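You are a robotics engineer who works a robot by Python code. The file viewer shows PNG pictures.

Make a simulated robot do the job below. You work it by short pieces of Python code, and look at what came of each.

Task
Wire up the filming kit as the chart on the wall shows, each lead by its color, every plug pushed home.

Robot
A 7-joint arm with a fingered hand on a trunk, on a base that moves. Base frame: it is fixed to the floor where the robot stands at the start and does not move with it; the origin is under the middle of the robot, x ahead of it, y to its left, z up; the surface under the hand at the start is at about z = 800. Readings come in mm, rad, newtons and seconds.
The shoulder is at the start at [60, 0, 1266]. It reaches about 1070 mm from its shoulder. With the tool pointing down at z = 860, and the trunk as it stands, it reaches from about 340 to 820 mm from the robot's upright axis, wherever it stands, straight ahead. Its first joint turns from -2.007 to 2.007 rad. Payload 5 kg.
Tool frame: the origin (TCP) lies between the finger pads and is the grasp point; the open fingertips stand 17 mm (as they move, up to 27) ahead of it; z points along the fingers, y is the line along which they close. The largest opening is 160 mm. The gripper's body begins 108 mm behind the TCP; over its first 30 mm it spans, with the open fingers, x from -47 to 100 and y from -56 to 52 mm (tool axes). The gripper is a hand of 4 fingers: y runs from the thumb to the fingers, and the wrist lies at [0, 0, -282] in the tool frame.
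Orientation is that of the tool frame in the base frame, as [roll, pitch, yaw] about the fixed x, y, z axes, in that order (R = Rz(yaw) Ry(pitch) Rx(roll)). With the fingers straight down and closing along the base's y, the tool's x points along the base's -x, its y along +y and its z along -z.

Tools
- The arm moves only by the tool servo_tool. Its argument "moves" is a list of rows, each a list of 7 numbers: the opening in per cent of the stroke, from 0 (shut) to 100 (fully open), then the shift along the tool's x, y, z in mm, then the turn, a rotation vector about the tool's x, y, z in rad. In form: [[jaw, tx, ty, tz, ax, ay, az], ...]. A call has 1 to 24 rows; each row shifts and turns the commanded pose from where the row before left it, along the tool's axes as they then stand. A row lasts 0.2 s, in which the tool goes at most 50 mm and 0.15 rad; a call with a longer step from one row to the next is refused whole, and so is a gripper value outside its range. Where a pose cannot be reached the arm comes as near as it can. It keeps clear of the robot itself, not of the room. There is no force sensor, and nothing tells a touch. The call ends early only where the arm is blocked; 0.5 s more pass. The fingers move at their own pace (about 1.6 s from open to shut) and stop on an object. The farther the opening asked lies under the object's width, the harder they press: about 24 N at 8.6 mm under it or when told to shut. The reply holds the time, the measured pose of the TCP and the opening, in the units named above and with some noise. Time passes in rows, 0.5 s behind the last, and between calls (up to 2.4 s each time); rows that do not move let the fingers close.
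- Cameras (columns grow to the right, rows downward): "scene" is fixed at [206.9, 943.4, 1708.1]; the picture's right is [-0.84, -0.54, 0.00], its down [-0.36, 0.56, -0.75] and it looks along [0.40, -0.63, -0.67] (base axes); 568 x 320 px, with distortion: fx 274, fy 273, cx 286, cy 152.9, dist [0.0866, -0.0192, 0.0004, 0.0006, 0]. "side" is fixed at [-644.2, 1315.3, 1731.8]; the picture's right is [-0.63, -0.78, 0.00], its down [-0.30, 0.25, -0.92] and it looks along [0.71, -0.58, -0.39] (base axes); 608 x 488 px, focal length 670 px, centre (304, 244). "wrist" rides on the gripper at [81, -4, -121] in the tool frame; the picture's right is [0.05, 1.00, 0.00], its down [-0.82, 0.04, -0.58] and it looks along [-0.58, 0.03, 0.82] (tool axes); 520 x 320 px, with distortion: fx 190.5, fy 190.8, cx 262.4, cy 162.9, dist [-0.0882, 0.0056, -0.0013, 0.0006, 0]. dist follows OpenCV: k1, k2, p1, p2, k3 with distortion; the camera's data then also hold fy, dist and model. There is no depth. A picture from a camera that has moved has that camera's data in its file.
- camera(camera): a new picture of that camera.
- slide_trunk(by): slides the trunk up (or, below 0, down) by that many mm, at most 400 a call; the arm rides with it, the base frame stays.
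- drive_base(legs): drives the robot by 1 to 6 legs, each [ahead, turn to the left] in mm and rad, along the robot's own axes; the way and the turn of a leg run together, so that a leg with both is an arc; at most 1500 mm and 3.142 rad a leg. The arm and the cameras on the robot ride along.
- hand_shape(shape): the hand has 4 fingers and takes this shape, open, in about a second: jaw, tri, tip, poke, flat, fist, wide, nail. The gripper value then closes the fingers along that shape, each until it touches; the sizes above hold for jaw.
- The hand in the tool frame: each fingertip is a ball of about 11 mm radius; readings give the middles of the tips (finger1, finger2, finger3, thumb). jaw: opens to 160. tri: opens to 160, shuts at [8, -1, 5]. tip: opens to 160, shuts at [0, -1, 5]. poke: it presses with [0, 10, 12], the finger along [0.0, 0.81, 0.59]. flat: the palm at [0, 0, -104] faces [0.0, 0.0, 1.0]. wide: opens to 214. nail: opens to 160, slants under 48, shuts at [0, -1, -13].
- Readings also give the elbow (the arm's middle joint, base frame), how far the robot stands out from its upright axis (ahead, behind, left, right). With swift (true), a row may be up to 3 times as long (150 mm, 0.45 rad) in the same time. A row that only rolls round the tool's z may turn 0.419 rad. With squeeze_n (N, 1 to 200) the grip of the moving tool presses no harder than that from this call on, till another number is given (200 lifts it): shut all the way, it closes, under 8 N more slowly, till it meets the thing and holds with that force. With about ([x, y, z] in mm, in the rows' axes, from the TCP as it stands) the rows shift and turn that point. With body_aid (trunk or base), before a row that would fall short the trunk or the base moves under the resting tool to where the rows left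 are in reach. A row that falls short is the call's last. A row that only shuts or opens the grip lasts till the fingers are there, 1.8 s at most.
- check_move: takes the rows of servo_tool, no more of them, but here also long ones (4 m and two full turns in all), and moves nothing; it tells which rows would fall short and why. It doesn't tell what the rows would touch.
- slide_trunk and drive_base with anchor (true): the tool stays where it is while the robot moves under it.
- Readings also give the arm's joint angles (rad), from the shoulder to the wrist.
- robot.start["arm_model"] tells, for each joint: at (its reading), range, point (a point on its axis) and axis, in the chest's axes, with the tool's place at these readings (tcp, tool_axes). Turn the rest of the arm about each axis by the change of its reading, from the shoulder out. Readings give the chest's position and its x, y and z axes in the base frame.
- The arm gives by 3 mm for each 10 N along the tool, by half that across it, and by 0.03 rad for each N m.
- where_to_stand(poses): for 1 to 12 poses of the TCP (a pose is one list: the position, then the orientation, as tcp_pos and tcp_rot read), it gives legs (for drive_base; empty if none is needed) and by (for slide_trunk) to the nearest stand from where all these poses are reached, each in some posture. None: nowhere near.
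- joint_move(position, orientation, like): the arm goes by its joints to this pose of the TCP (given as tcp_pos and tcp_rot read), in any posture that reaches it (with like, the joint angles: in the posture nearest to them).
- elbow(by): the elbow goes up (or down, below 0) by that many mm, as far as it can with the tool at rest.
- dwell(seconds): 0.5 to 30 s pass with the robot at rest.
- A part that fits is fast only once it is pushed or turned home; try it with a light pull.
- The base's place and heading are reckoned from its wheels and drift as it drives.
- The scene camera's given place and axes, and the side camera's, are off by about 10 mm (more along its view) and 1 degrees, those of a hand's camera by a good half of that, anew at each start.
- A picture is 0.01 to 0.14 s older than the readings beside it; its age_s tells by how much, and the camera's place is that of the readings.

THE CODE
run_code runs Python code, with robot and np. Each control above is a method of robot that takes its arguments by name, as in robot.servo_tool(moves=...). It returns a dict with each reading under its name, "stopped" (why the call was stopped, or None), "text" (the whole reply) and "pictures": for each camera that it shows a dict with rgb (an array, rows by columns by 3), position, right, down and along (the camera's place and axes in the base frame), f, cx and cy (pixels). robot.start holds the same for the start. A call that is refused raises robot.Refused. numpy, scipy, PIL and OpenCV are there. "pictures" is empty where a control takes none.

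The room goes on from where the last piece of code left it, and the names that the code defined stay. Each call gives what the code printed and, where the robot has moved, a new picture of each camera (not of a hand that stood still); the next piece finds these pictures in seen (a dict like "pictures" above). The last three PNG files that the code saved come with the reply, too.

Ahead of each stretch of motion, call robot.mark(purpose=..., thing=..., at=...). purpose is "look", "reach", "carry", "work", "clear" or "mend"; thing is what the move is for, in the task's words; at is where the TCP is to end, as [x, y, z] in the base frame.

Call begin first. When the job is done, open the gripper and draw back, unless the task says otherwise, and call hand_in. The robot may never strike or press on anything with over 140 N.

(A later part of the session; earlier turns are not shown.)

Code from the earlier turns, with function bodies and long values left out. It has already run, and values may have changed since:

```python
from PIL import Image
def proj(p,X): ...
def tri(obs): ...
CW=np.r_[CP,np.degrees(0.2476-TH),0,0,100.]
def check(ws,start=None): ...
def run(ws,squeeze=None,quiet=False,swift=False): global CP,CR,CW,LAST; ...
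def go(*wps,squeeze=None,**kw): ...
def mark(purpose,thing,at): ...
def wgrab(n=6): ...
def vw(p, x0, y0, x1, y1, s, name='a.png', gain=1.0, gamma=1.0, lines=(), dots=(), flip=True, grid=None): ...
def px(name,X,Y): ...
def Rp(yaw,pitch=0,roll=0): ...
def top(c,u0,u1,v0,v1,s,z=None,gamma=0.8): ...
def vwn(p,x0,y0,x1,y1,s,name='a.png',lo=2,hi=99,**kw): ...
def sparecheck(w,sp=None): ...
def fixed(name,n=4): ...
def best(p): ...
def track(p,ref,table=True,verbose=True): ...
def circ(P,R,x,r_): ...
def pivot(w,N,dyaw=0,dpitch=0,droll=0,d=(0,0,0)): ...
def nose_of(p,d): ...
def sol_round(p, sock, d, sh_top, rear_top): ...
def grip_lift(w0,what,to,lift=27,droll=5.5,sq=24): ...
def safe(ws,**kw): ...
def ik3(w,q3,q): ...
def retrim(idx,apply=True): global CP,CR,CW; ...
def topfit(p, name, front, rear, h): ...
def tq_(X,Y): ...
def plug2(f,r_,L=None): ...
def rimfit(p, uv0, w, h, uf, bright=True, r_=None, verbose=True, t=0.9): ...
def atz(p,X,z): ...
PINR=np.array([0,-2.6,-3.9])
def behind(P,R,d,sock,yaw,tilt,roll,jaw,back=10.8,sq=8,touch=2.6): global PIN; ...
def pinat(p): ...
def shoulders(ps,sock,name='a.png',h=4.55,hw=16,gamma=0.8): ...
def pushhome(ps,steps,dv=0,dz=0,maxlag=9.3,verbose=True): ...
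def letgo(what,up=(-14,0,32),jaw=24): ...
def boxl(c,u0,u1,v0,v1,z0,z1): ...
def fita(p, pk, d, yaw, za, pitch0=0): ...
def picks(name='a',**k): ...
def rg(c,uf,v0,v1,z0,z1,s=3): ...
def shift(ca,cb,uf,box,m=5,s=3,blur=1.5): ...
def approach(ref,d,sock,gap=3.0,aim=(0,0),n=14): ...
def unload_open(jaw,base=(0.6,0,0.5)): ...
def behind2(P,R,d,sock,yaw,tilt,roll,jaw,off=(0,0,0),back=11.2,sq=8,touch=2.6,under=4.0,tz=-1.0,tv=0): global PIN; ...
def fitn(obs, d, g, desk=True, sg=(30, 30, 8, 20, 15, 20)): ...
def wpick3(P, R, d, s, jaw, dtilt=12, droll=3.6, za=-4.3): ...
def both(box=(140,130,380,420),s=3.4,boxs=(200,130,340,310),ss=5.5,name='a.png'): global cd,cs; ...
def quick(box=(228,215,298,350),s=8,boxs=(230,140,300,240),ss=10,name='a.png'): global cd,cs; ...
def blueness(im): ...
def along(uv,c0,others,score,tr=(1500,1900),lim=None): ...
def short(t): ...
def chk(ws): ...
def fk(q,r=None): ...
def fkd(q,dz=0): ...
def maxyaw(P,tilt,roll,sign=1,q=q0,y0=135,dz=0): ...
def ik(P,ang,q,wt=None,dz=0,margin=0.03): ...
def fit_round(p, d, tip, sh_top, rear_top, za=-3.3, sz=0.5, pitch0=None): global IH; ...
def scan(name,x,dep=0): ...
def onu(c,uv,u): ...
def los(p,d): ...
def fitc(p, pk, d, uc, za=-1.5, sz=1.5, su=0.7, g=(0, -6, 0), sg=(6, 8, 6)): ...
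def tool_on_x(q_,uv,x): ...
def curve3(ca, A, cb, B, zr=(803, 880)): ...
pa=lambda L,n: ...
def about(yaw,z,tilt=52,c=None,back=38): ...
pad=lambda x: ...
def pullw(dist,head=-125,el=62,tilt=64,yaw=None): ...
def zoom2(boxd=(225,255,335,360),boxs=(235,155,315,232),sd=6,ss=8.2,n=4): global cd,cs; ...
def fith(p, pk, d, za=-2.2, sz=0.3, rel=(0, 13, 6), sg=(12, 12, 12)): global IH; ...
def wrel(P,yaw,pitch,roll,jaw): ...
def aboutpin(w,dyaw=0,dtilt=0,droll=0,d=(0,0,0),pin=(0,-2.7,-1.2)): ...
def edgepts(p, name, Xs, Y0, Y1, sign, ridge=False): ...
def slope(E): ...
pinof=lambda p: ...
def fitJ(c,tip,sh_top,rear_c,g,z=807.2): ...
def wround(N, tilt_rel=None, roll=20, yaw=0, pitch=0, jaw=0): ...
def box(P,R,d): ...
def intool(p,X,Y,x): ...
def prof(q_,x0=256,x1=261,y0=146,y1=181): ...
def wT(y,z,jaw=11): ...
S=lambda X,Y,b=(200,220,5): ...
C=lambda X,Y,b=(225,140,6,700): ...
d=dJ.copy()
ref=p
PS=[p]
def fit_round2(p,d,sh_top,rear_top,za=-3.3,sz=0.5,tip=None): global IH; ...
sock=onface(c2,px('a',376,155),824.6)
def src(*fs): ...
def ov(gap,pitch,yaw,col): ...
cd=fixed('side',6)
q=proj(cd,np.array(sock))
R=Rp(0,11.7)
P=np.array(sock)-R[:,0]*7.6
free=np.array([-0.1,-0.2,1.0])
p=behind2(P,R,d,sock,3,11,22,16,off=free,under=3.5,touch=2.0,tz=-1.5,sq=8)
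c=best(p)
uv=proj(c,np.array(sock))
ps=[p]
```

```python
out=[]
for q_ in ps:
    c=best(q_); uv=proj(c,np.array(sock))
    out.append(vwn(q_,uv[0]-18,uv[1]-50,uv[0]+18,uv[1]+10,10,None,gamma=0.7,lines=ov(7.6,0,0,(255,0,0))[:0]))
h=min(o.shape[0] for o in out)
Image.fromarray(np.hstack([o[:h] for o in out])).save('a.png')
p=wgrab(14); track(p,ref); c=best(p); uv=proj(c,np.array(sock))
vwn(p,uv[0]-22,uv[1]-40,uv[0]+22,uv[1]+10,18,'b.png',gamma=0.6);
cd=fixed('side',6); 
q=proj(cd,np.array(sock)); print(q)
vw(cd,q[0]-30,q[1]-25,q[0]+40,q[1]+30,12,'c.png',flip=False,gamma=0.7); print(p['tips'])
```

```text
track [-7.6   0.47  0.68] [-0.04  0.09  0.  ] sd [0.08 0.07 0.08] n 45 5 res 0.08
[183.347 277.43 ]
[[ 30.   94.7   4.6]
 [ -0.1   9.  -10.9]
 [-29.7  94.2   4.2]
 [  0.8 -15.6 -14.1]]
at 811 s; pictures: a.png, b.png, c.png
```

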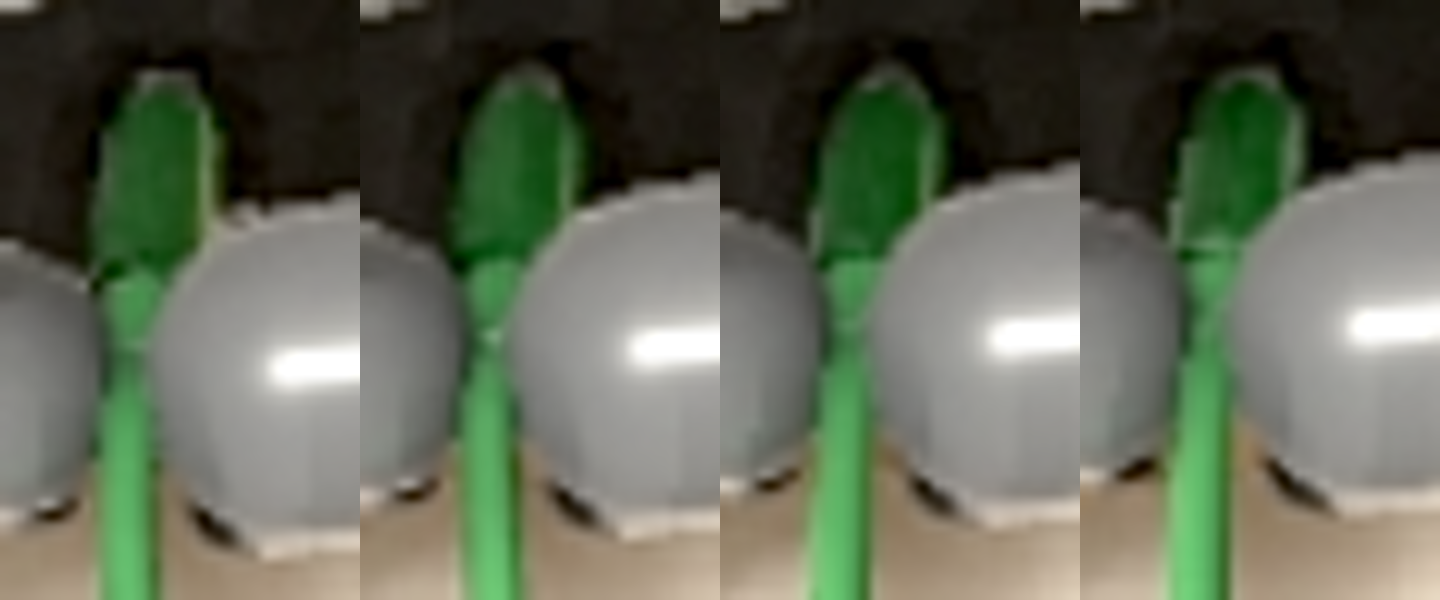

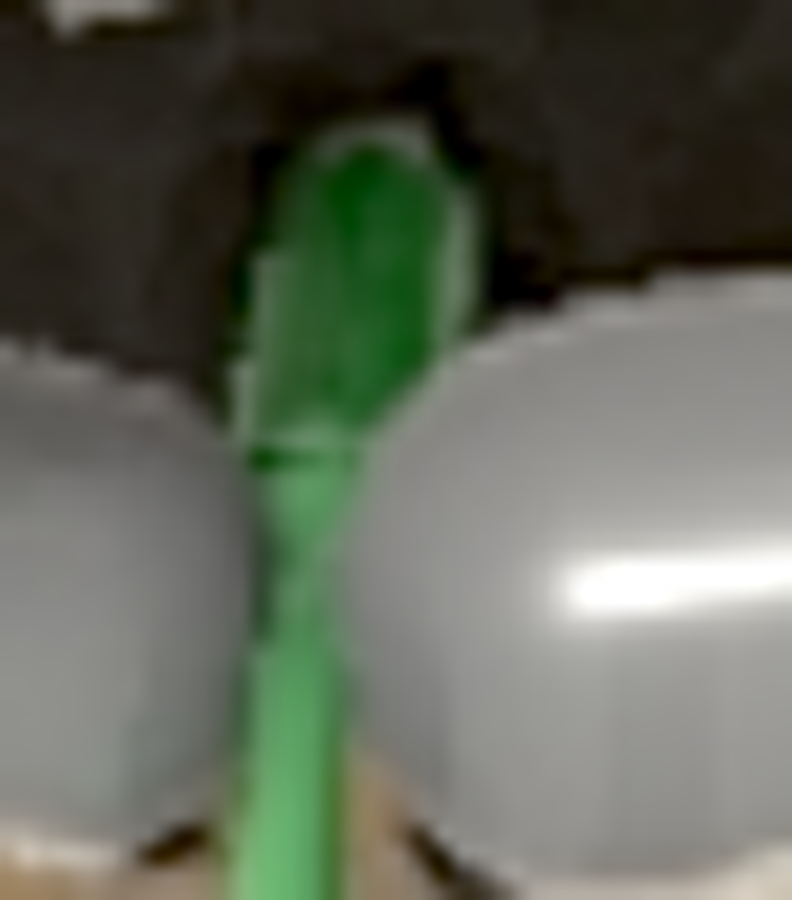

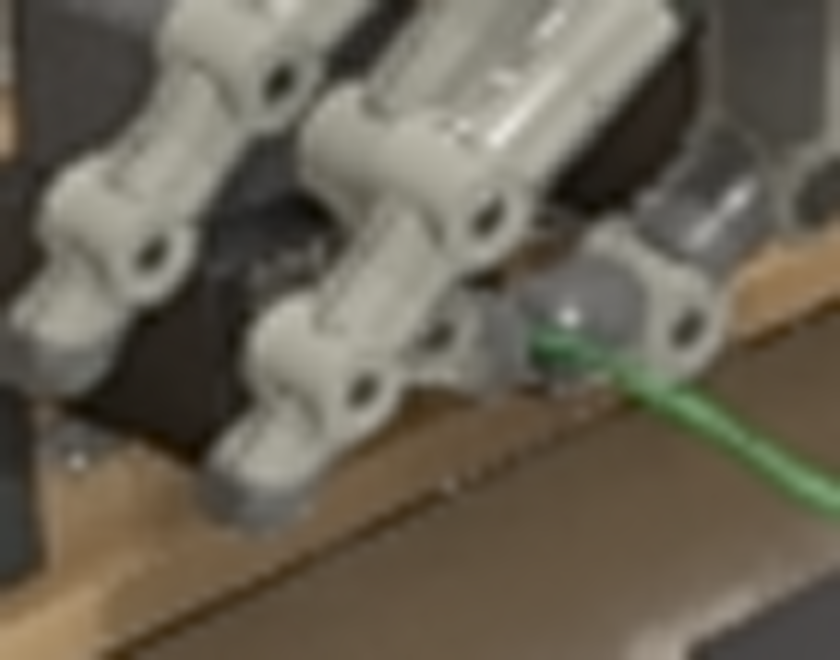

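```python
sh=px('b',372,142); rt=px('b',318,448)
y,res=sol_round(p,sock,d,sh,rt); print(y,res)
vwn(p,uv[0]-22,uv[1]-40,uv[0]+22,uv[1]+10,18,'b.png',gamma=0.6,lines=ov(y[0],y[1],y[2],(255,0,0))+ov(5,0,0,(0,0,255))+[(proj(c,circ(np.array(sock),np.eye(3),0,2.7)),(255,255,0))],dots=[(proj(c,pinat(p))[None],(255,0,255))]);
print(PINR, pinat(p))
```

```text
[ 6.2 -5.8  1.1] [ 0.   0.1 -0.  -0. ]
[ 0.  -2.6 -3.9] [783.18 436.84 984.18]
at 811 s; pictures: b.png
```

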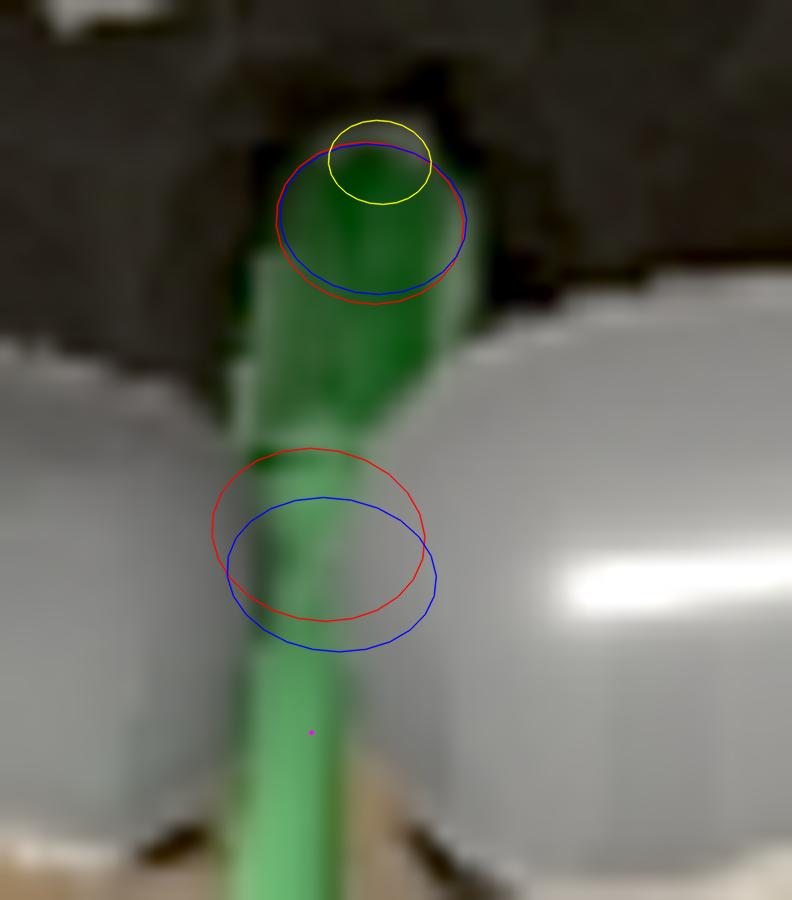

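```python
w0=CW.copy()
run([w0+[-1.5,-0.2,-1.6,0,0,0,0],w0+[-1.5,-0.4,-3.2,0,0,0,0]],quiet=True)
p=wgrab(14); track(p,ref); PS.append(p); ps.append(p); c=best(p); uv=proj(c,np.array(sock))
print(pinat(p),(p['TP']-p['CP']).round(1))
vwn(p,uv[0]-22,uv[1]-40,uv[0]+22,uv[1]+10,18,'b.png',gamma=0.6,lines=[(proj(c,circ(np.array(sock),np.eye(3),0,2.7)),(255,255,0))]);
shoulders(ps[-3:],sock,h=4.8)
```

```text
track [-5.62  0.82  1.42] [-0.04  0.01 -0.  ] sd [0.08 0.06 0.06] n 48 5 res 0.07
[783.65 436.79 981.72] [-5.6  0.8  1.4]
at 812 s; pictures: scene, wrist, side, b.png, a.png
```

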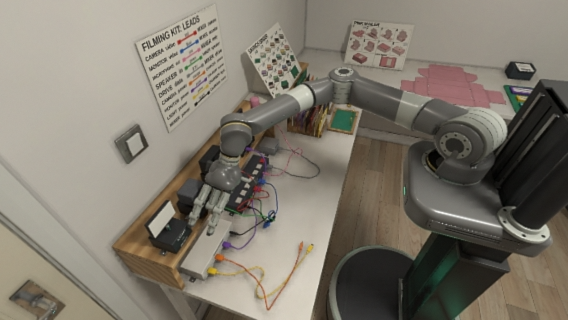

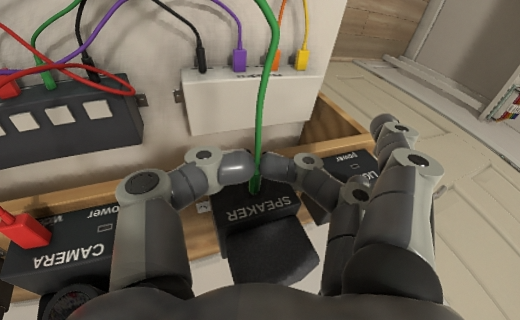

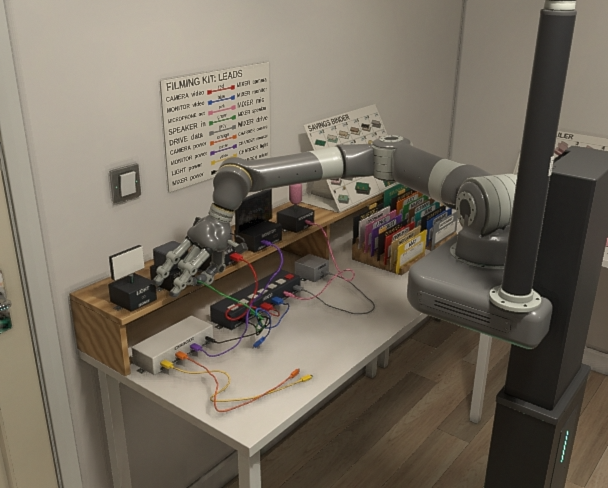

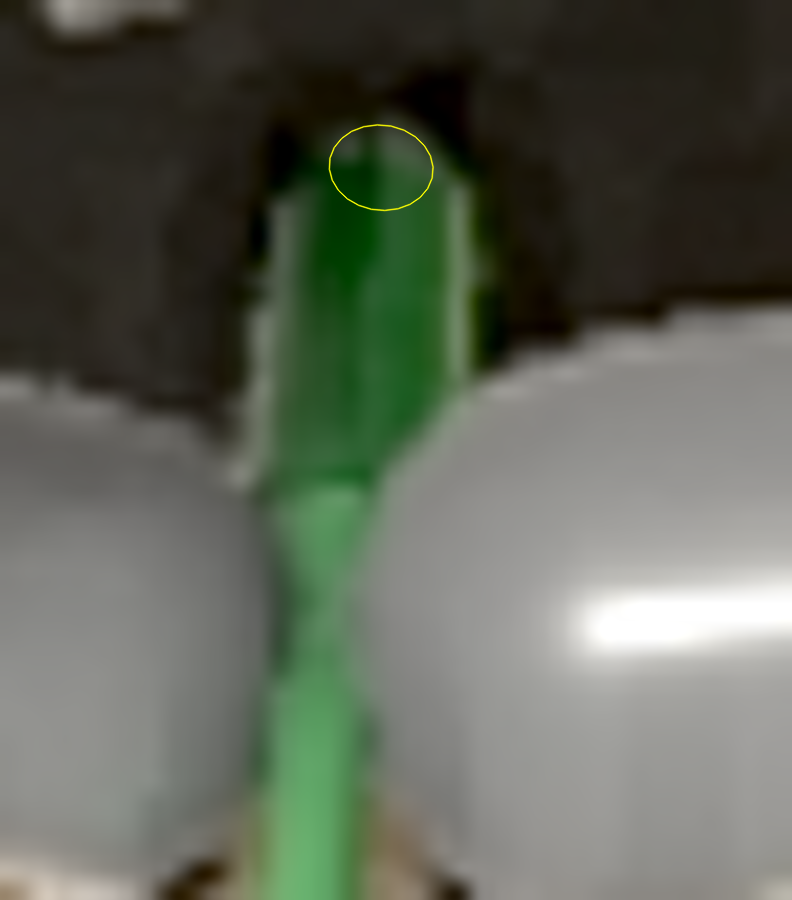

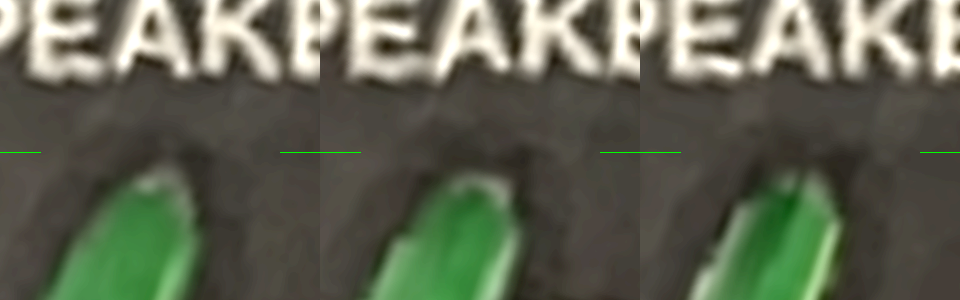

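```python
sh=px('b',372,143); rt=px('b',335,478)
y,res=sol_round(p,sock,d,sh,rt); print(y,res)
pushhome(ps,[2.5],dz=-0.6,maxlag=8)
p=ps[-1]; c=best(p); uv=proj(c,np.array(sock))
vwn(p,uv[0]-22,uv[1]-40,uv[0]+22,uv[1]+10,18,'b.png',gamma=0.6,lines=[(proj(c,circ(np.array(sock),np.eye(3),0,2.7)),(255,255,0))]);
shoulders(ps[-3:],sock,h=4.8)
```

```text
[ 5.1 -2.   1.2] [-0.  -0.1  0.   0. ]
pin [785.68 437.63 980.34] lag [-6.1  1.7  0.6] raw [-4.5  0.8  1.4] rot [-0.05  0.04  0.03]
at 813 s; pictures: scene, wrist, side, b.png, a.png
```

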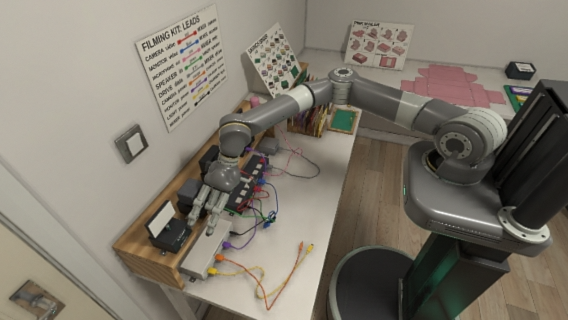

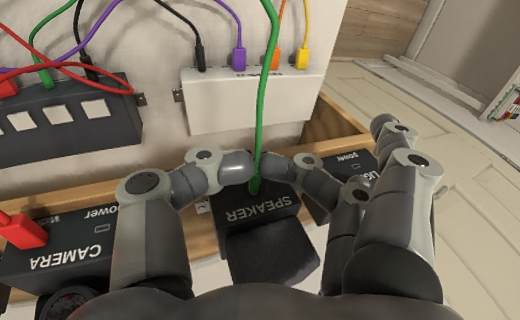

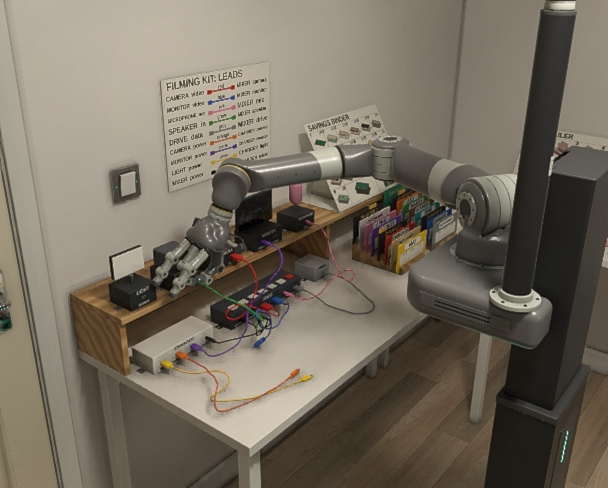

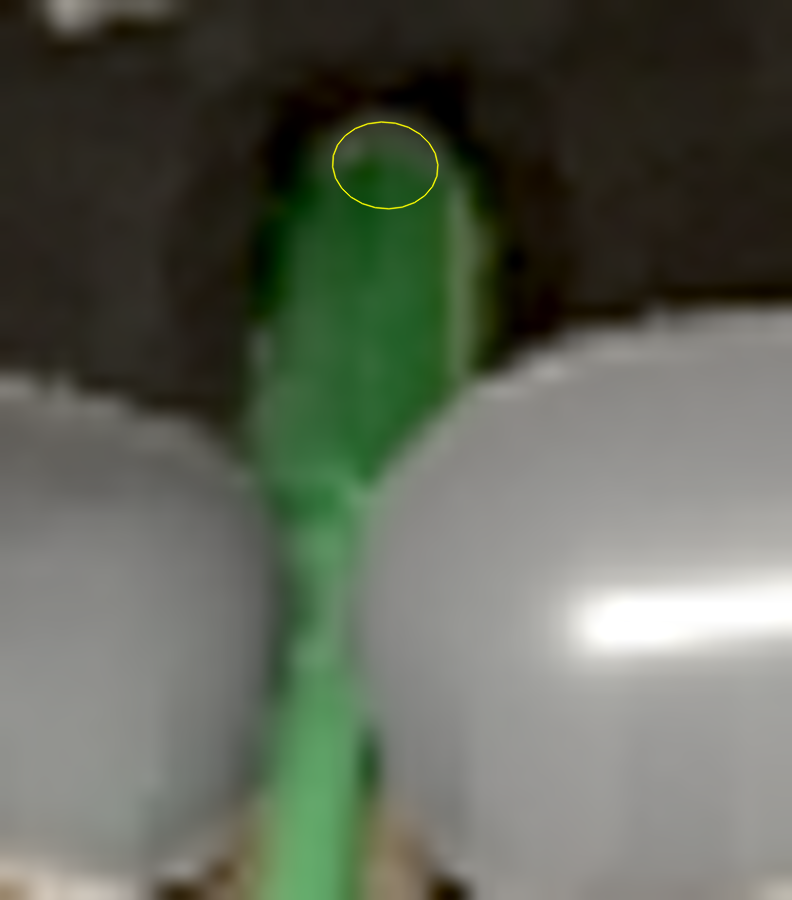

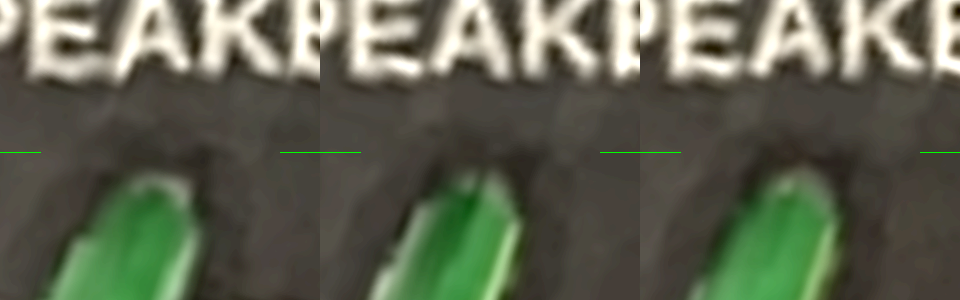

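```python
def force(p,free):
    lag=p['TP']-p['CP']-np.array(free); R=p['TR']; l=R.T@lag
    return (R@(l/np.array([0.15,0.15,0.3]))).round(0)
for q_ in ps: print(force(q_,free))
pushhome(ps,[0.8],dv=2.2,dz=-1.0,maxlag=8)
p=ps[-1]; print(force(p,free)); c=best(p); uv=proj(c,np.array(sock))
vwn(p,uv[0]-22,uv[1]-40,uv[0]+22,uv[1]+10,18,'b.png',gamma=0.6,lines=[(proj(c,circ(np.array(sock),np.eye(3),0,2.7)),(255,255,0))]);
shoulders(ps[-3:],sock,h=4.8)
```

```text
[-11.   2.  -6.]
[-26.   2.  -3.]
[-41.   4.  -3.]
[-50.   5.  -4.]
[-36.   8.  -0.]
[-40.  12.  -2.]
pin [787.09 438.93 979.21] lag [-5.5  0.8  0.5] raw [-3.9  1.6  1.1] rot [-0.05  0.01 -0.01]
[-36.   6.  -4.]
at 813 s; pictures: scene, wrist, side, b.png, a.png
```

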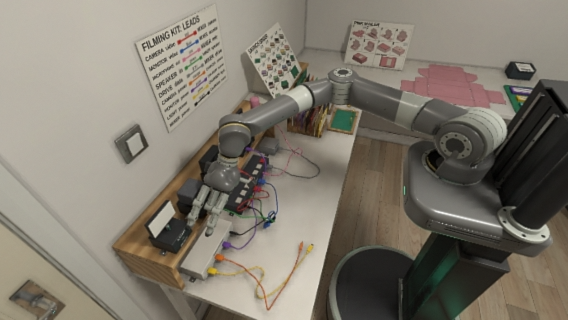

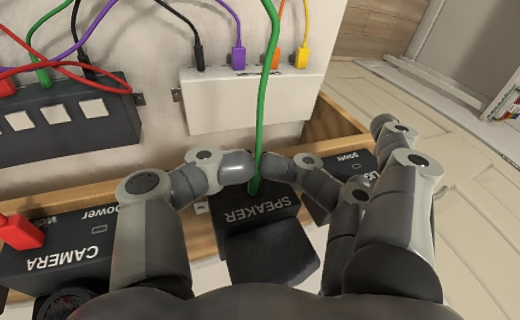

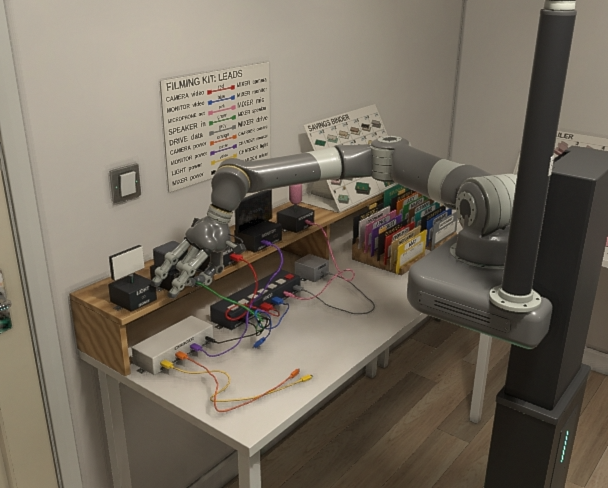

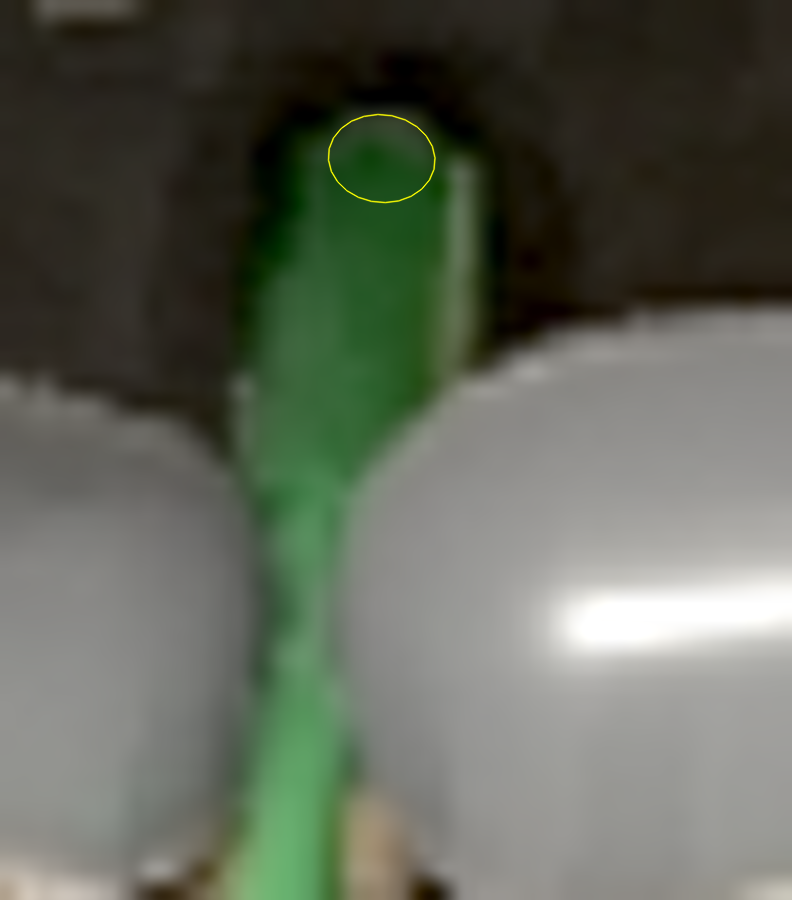

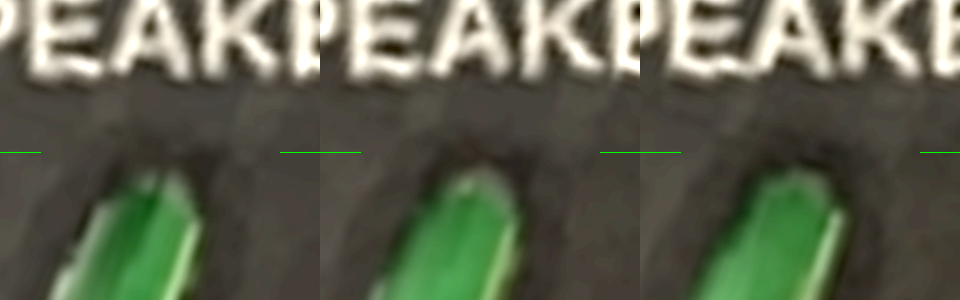

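```python
pushhome(ps,[2.5],dv=0.7,dz=-0.2,maxlag=8); print(force(ps[-1],free))
pushhome(ps,[2.0],maxlag=8)
p=ps[-1]; print(force(p,free)); c=best(p); uv=proj(c,np.array(sock))
vwn(p,uv[0]-22,uv[1]-40,uv[0]+22,uv[1]+10,18,'b.png',gamma=0.6,lines=[(proj(c,circ(np.array(sock),np.eye(3),0,2.7)),(255,255,0))]);
shoulders(ps[-3:],sock,h=4.8)
```

```text
pin [790.   439.23 978.9 ] lag [-5.1  0.4  0.4] raw [-3.5 -0.6  1.5] rot [-0.08 -0.01  0.08]
[-33.   4.  -4.]
pin [791.   439.76 978.85] lag [-6.1  0.9  0.4] raw [-5.4 -1.   1.6] rot [-0.06 -0.01  0.22]
[-40.   7.  -4.]
at 815 s; pictures: scene, wrist, side, b.png, a.png
```

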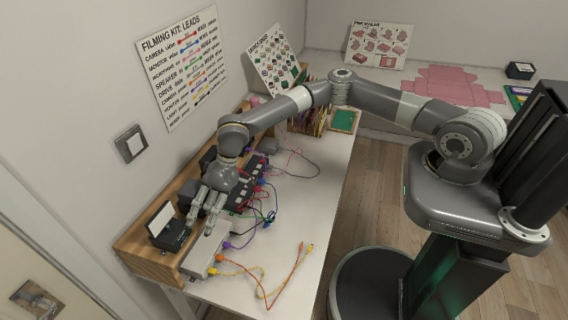

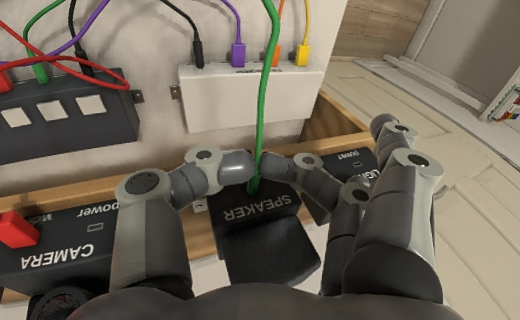

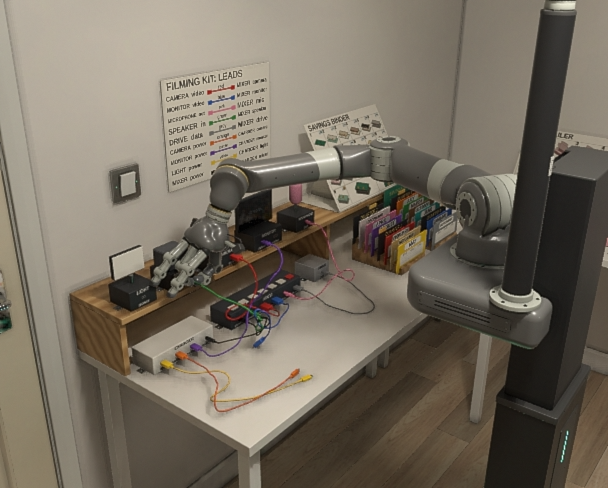

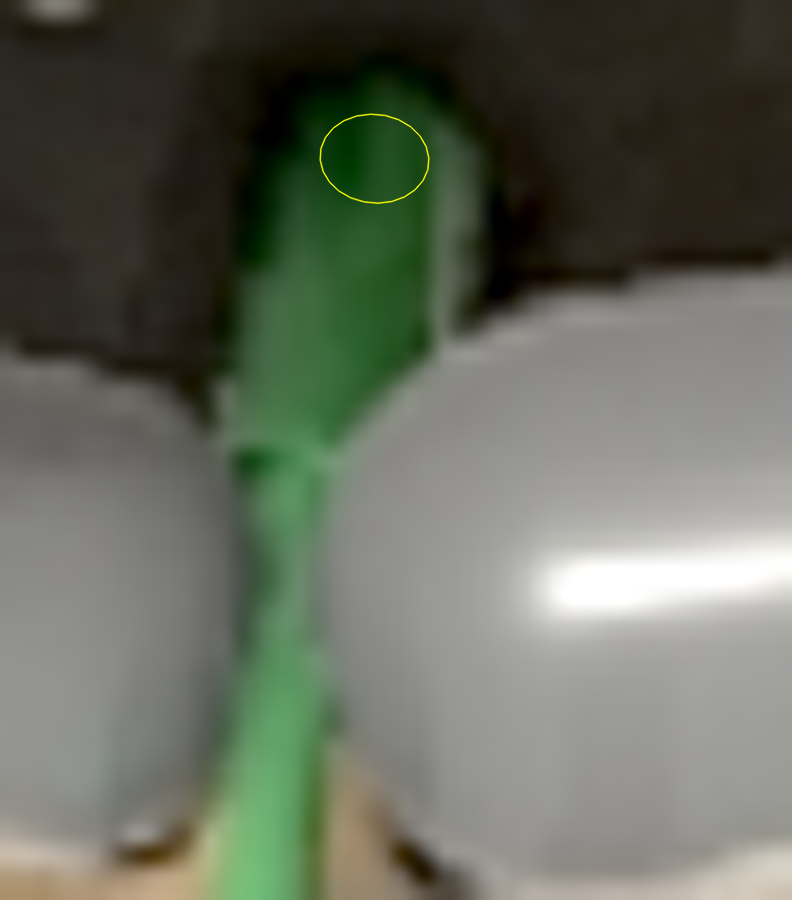

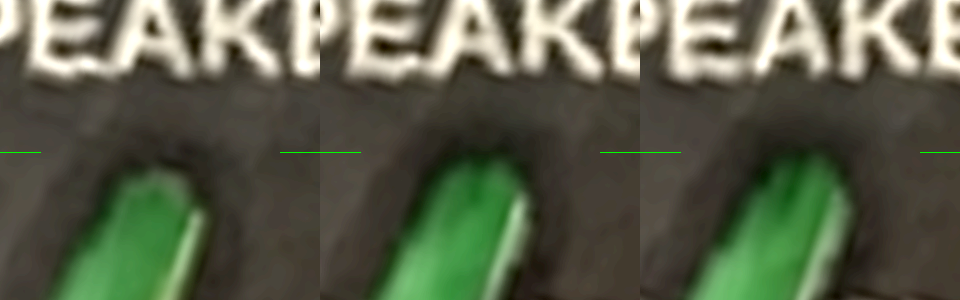

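```python
pushhome(ps,[2.0],dv=0.6,maxlag=9)
p=ps[-1]; print(force(p,free)); c=best(p); uv=proj(c,np.array(sock))
p2=wgrab(14); track(p2,ref)
vwn(p2,uv[0]-22,uv[1]-40,uv[0]+22,uv[1]+10,18,'b.png',gamma=0.6,lines=ov(0,0,0,(255,0,0)));
shoulders(ps[-3:]+[p2],sock,h=4.8)
```

```text
pin [791.88 439.77 978.61] lag [-7.2  0.3  0.1] raw [-7.1 -0.9  0.3] rot [ 0.04 -0.03  0.42]
[-47.   4.  -7.]
track [-7.23  0.3   0.12] [ 0.04 -0.03  0.42] sd [0.09 0.06 0.07] n 45 4 res 0.07
at 815 s; pictures: scene, wrist, side, b.png, a.png
```

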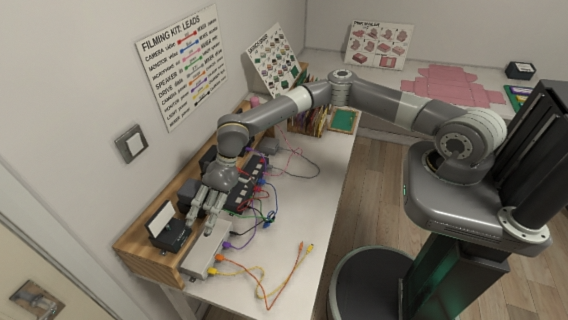

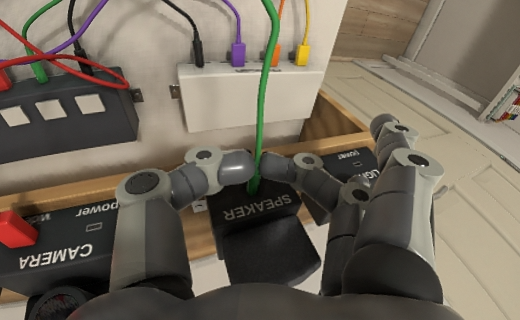

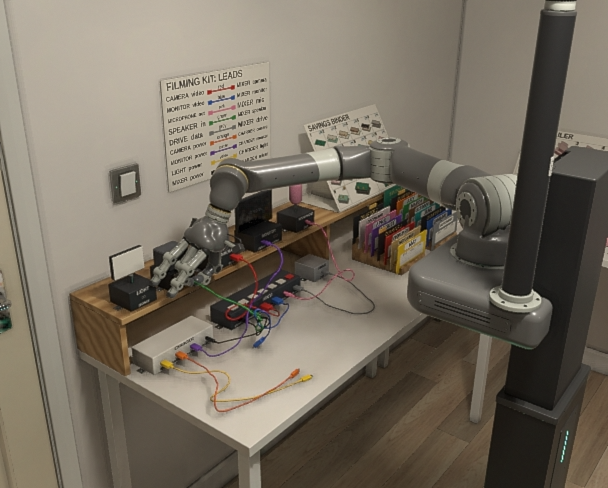

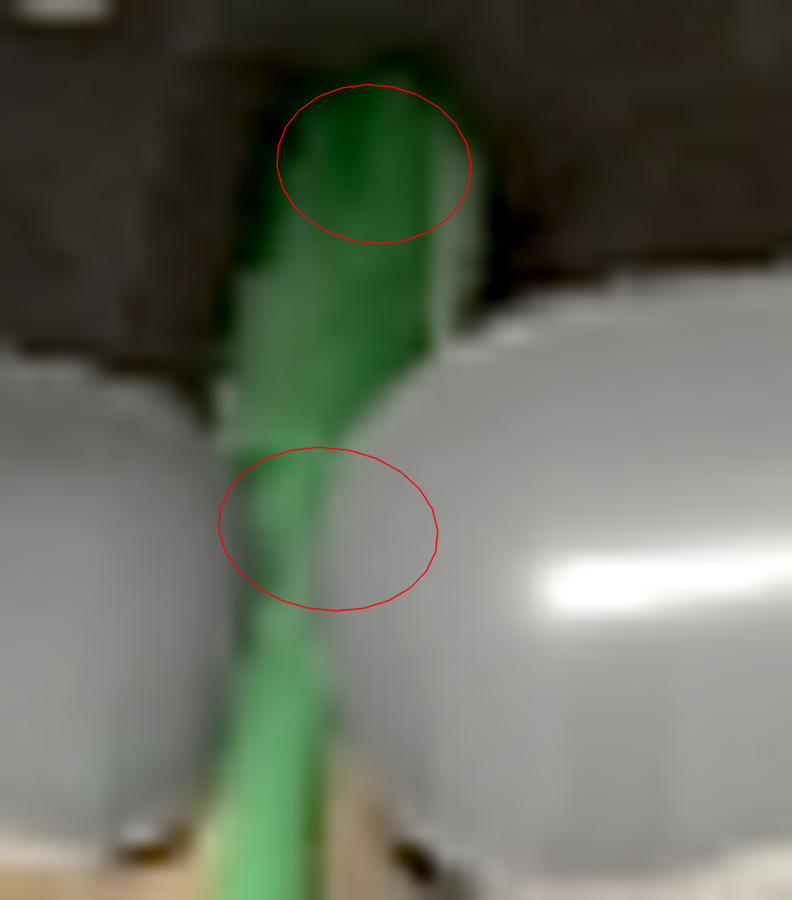

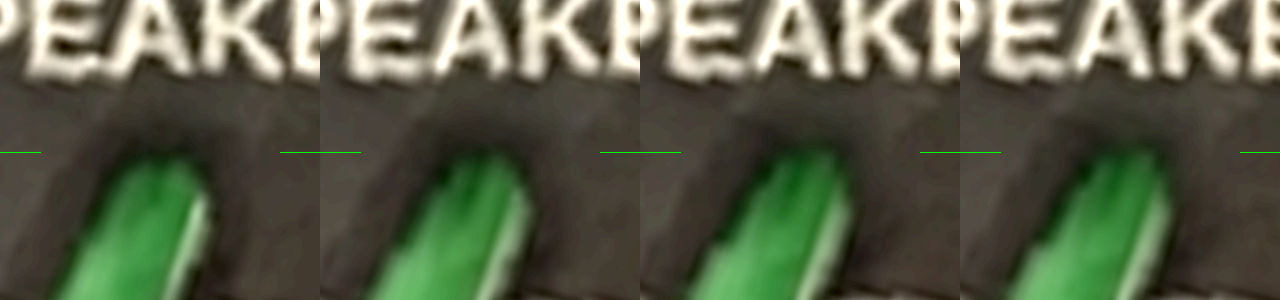

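```python
pushhome(ps,[1.7],dz=-0.4,maxlag=9)
p=ps[-1]; print(force(p,free)); c=best(p); uv=proj(c,np.array(sock))
p3=wgrab(14); track(p3,ref)
vwn(p3,uv[0]-22,uv[1]-40,uv[0]+22,uv[1]+10,18,'b.png',gamma=0.6,lines=ov(0,0,0,(255,0,0)));
shoulders([ps[-3],p2,p3],sock,h=4.8)
```

```text
pin [792.15 439.98 978.78] lag [-8.7  0.5  0.7] raw [-8.5 -0.6  0.7] rot [ 0.12 -0.05  0.54]
[-57.   6.  -5.]
track [-8.66  0.52  0.69] [ 0.12 -0.05  0.54] sd [0.09 0.06 0.07] n 43 2 res 0.07
at 815 s; pictures: scene, wrist, side, b.png, a.png
```

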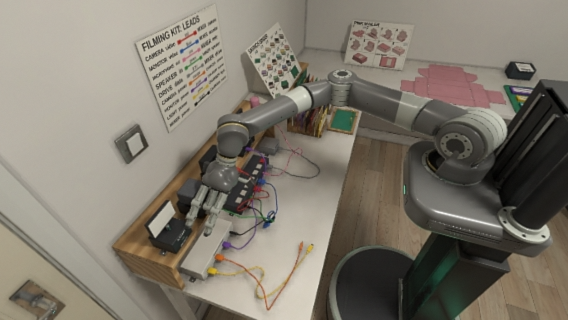

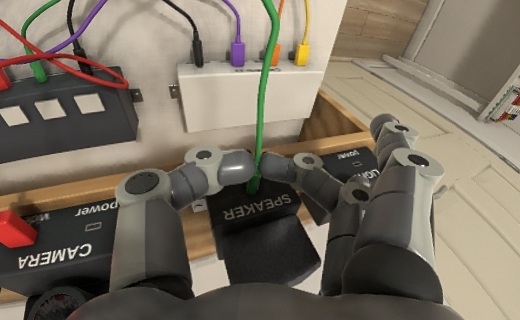

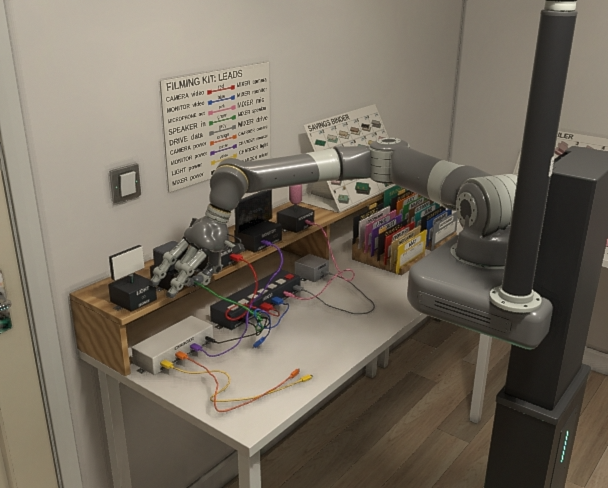

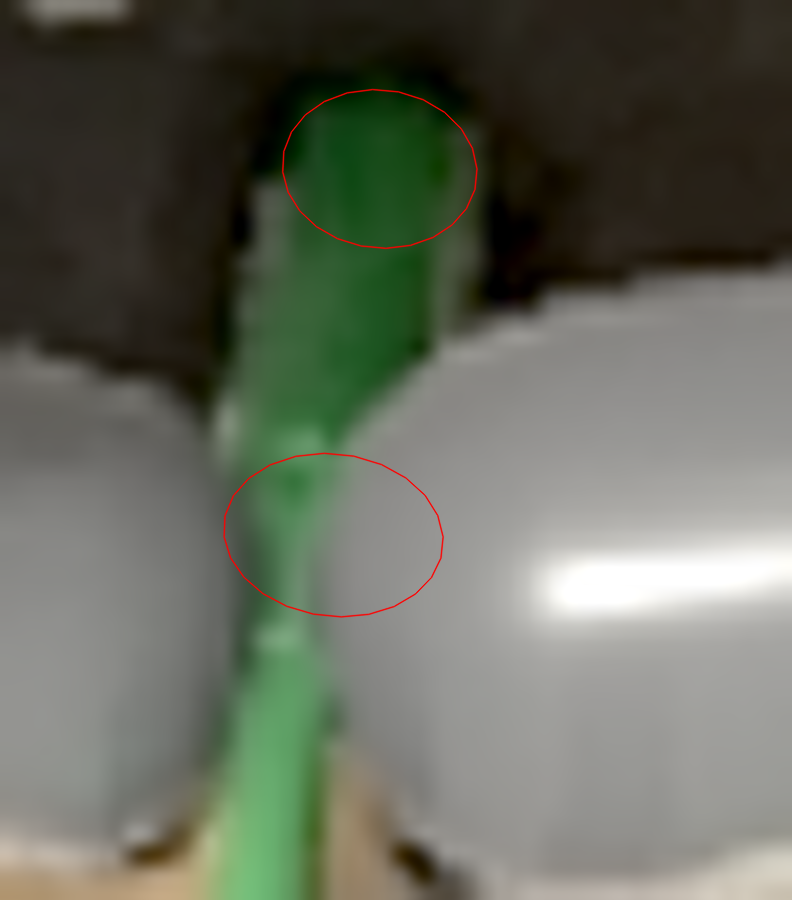

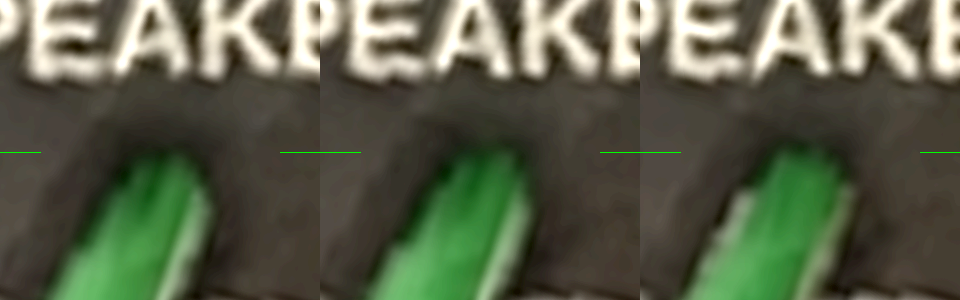

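```python
cd=fixed('side',10); cs=fixed('scene',10)
vw(cd,185,270,325,385,8,'a.png',flip=False,gamma=0.75);
vw(cs,205,160,315,260,10,'b.png',flip=False,gamma=0.75);
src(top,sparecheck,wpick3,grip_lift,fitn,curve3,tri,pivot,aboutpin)
```

```text
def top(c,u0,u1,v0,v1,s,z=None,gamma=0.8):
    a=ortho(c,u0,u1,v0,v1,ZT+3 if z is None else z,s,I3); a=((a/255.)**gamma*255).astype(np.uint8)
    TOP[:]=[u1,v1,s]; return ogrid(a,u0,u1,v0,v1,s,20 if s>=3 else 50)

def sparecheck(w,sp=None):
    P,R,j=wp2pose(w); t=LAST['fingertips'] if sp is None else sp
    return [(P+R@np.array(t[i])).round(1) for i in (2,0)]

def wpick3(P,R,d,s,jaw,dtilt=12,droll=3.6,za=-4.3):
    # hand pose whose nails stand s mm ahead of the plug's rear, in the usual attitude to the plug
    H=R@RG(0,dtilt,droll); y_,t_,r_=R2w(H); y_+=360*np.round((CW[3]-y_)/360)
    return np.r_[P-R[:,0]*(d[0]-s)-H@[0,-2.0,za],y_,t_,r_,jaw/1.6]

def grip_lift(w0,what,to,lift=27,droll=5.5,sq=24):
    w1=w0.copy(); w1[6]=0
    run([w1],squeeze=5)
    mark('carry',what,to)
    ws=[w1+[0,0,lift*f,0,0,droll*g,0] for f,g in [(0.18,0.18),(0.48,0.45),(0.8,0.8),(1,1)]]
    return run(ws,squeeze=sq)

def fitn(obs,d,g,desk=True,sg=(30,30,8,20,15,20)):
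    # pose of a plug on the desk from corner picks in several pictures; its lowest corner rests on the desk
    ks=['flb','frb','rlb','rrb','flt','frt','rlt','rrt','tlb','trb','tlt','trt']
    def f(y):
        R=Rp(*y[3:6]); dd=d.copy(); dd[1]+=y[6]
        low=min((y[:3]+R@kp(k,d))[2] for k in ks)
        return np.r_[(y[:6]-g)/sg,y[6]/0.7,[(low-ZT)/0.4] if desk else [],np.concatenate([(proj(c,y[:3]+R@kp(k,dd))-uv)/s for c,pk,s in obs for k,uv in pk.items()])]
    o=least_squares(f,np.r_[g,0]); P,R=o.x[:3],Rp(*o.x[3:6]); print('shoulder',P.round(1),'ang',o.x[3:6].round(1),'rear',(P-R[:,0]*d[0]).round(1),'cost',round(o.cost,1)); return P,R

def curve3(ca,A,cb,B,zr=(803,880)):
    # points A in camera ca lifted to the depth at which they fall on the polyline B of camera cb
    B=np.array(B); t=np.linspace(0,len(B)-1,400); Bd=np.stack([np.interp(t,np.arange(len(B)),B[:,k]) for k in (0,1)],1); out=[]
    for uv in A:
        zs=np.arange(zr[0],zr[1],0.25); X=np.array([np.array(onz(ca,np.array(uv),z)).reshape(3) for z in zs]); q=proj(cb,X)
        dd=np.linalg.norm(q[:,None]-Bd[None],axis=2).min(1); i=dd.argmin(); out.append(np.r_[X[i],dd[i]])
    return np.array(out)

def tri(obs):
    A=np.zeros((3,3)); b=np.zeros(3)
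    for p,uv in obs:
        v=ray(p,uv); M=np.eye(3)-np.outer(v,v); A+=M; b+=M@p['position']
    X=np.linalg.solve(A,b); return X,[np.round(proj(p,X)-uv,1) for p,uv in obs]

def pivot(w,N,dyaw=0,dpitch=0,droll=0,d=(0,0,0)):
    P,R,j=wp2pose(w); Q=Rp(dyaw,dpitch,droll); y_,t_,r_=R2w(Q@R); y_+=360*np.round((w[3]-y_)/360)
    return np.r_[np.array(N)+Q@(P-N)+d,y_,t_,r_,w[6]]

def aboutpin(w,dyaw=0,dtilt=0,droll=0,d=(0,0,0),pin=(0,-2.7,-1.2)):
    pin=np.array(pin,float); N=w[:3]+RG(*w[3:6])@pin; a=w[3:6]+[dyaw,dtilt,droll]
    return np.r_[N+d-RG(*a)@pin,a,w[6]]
at 815 s; pictures: a.png, b.png
```

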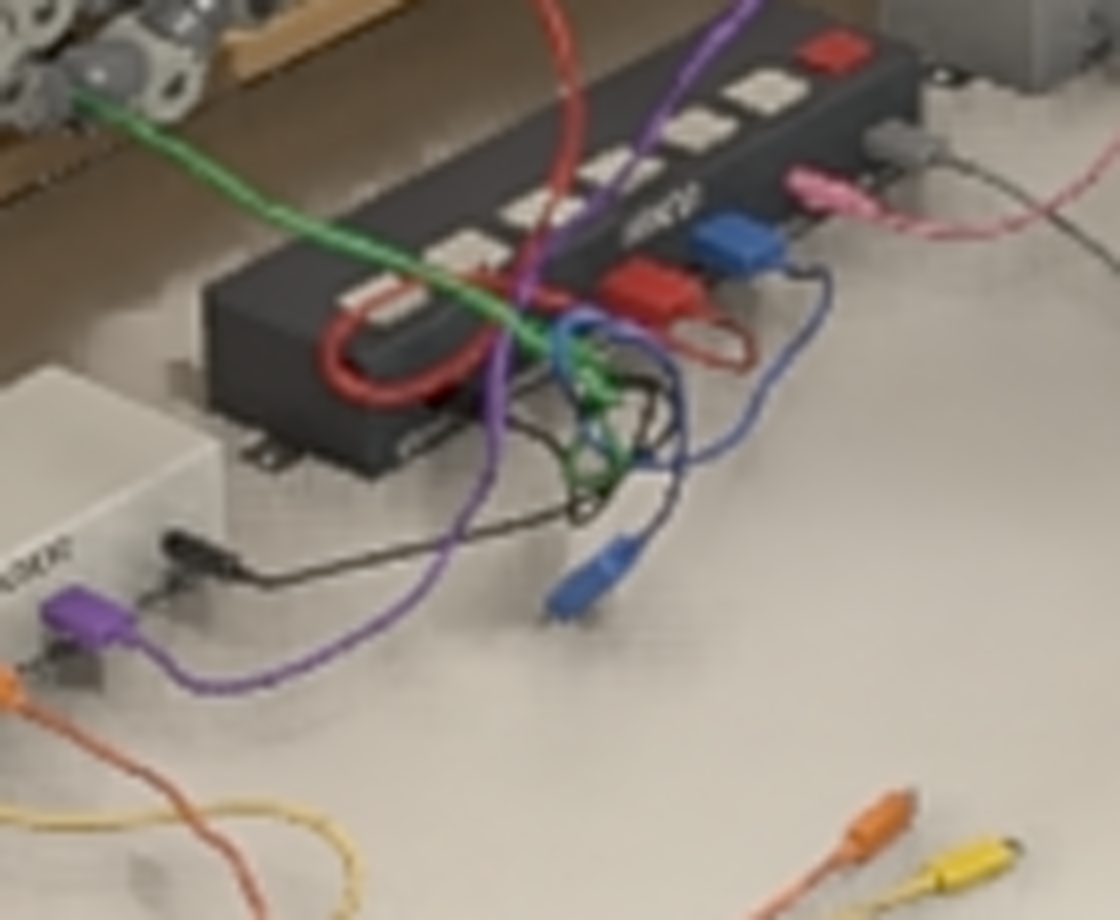

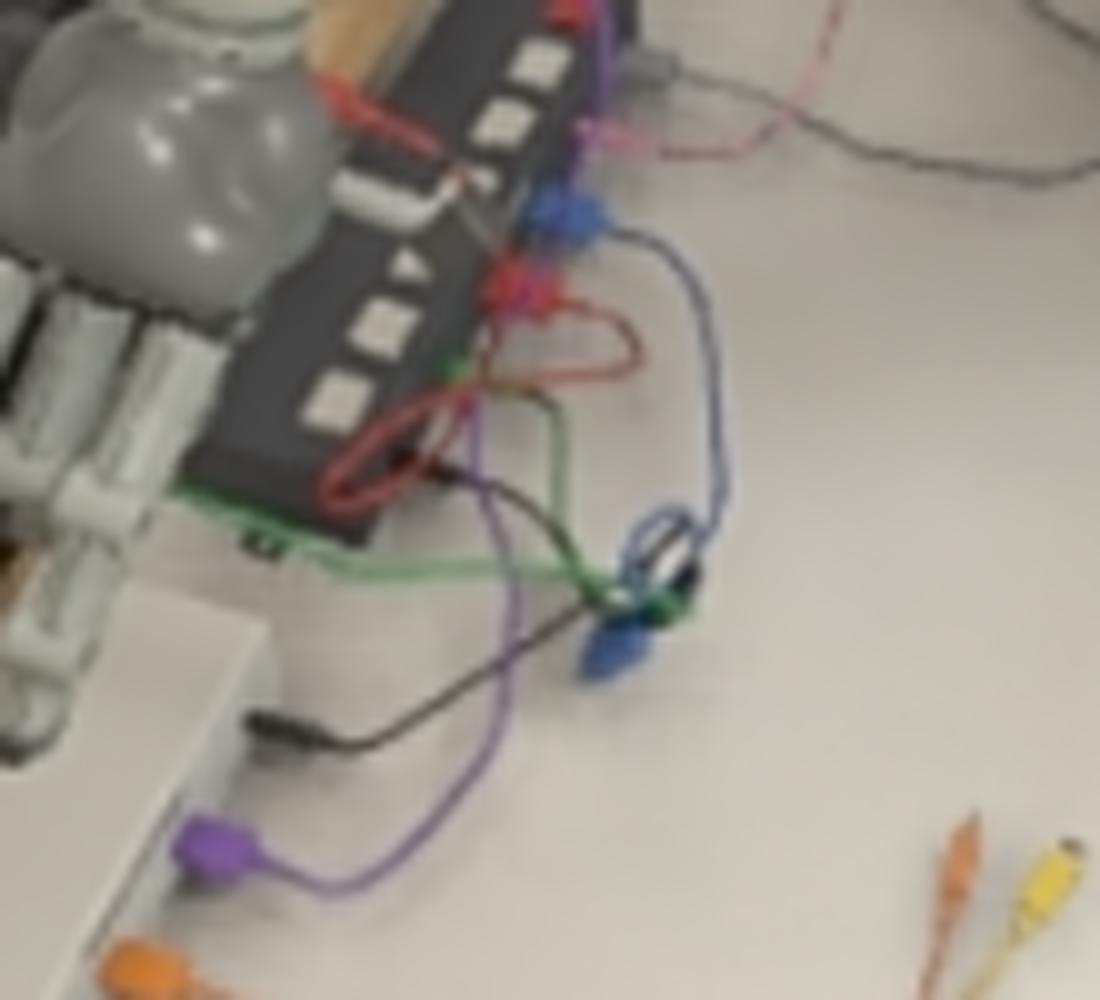

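```python
sN=px('a',550,618); sR=px('a',628,548); cN=px('b',590,678); cR=px('b',632,632)
print(tri([(cd,sN),(cs,cN)]),tri([(cd,sR),(cs,cR)]))
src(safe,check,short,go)
wup=letgo('green plug',up=(-16,-8,34),jaw=22)
p=wgrab(10); track(p,ref); PS.append(p); c=best(p); uv=proj(c,np.array(sock))
vwn(p,uv[0]-22,uv[1]-45,uv[0]+22,uv[1]+10,16,'c.png',gamma=0.6,lines=ov(0,0,0,(255,0,0))); print(wup)
```

```text
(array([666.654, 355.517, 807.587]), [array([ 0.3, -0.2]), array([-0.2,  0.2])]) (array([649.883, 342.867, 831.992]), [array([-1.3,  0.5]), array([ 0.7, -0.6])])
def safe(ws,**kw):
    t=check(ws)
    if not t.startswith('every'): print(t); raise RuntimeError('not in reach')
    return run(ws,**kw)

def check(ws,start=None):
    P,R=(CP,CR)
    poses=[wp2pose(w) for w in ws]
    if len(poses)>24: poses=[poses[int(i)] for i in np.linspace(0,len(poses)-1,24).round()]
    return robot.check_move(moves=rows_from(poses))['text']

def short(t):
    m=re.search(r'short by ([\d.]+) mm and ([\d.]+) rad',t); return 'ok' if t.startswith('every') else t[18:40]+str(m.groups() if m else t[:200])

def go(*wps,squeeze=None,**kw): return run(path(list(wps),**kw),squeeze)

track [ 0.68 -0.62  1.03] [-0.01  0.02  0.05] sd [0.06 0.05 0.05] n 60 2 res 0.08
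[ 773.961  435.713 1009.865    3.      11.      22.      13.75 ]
at 816 s; pictures: scene, wrist, side, c.png
```

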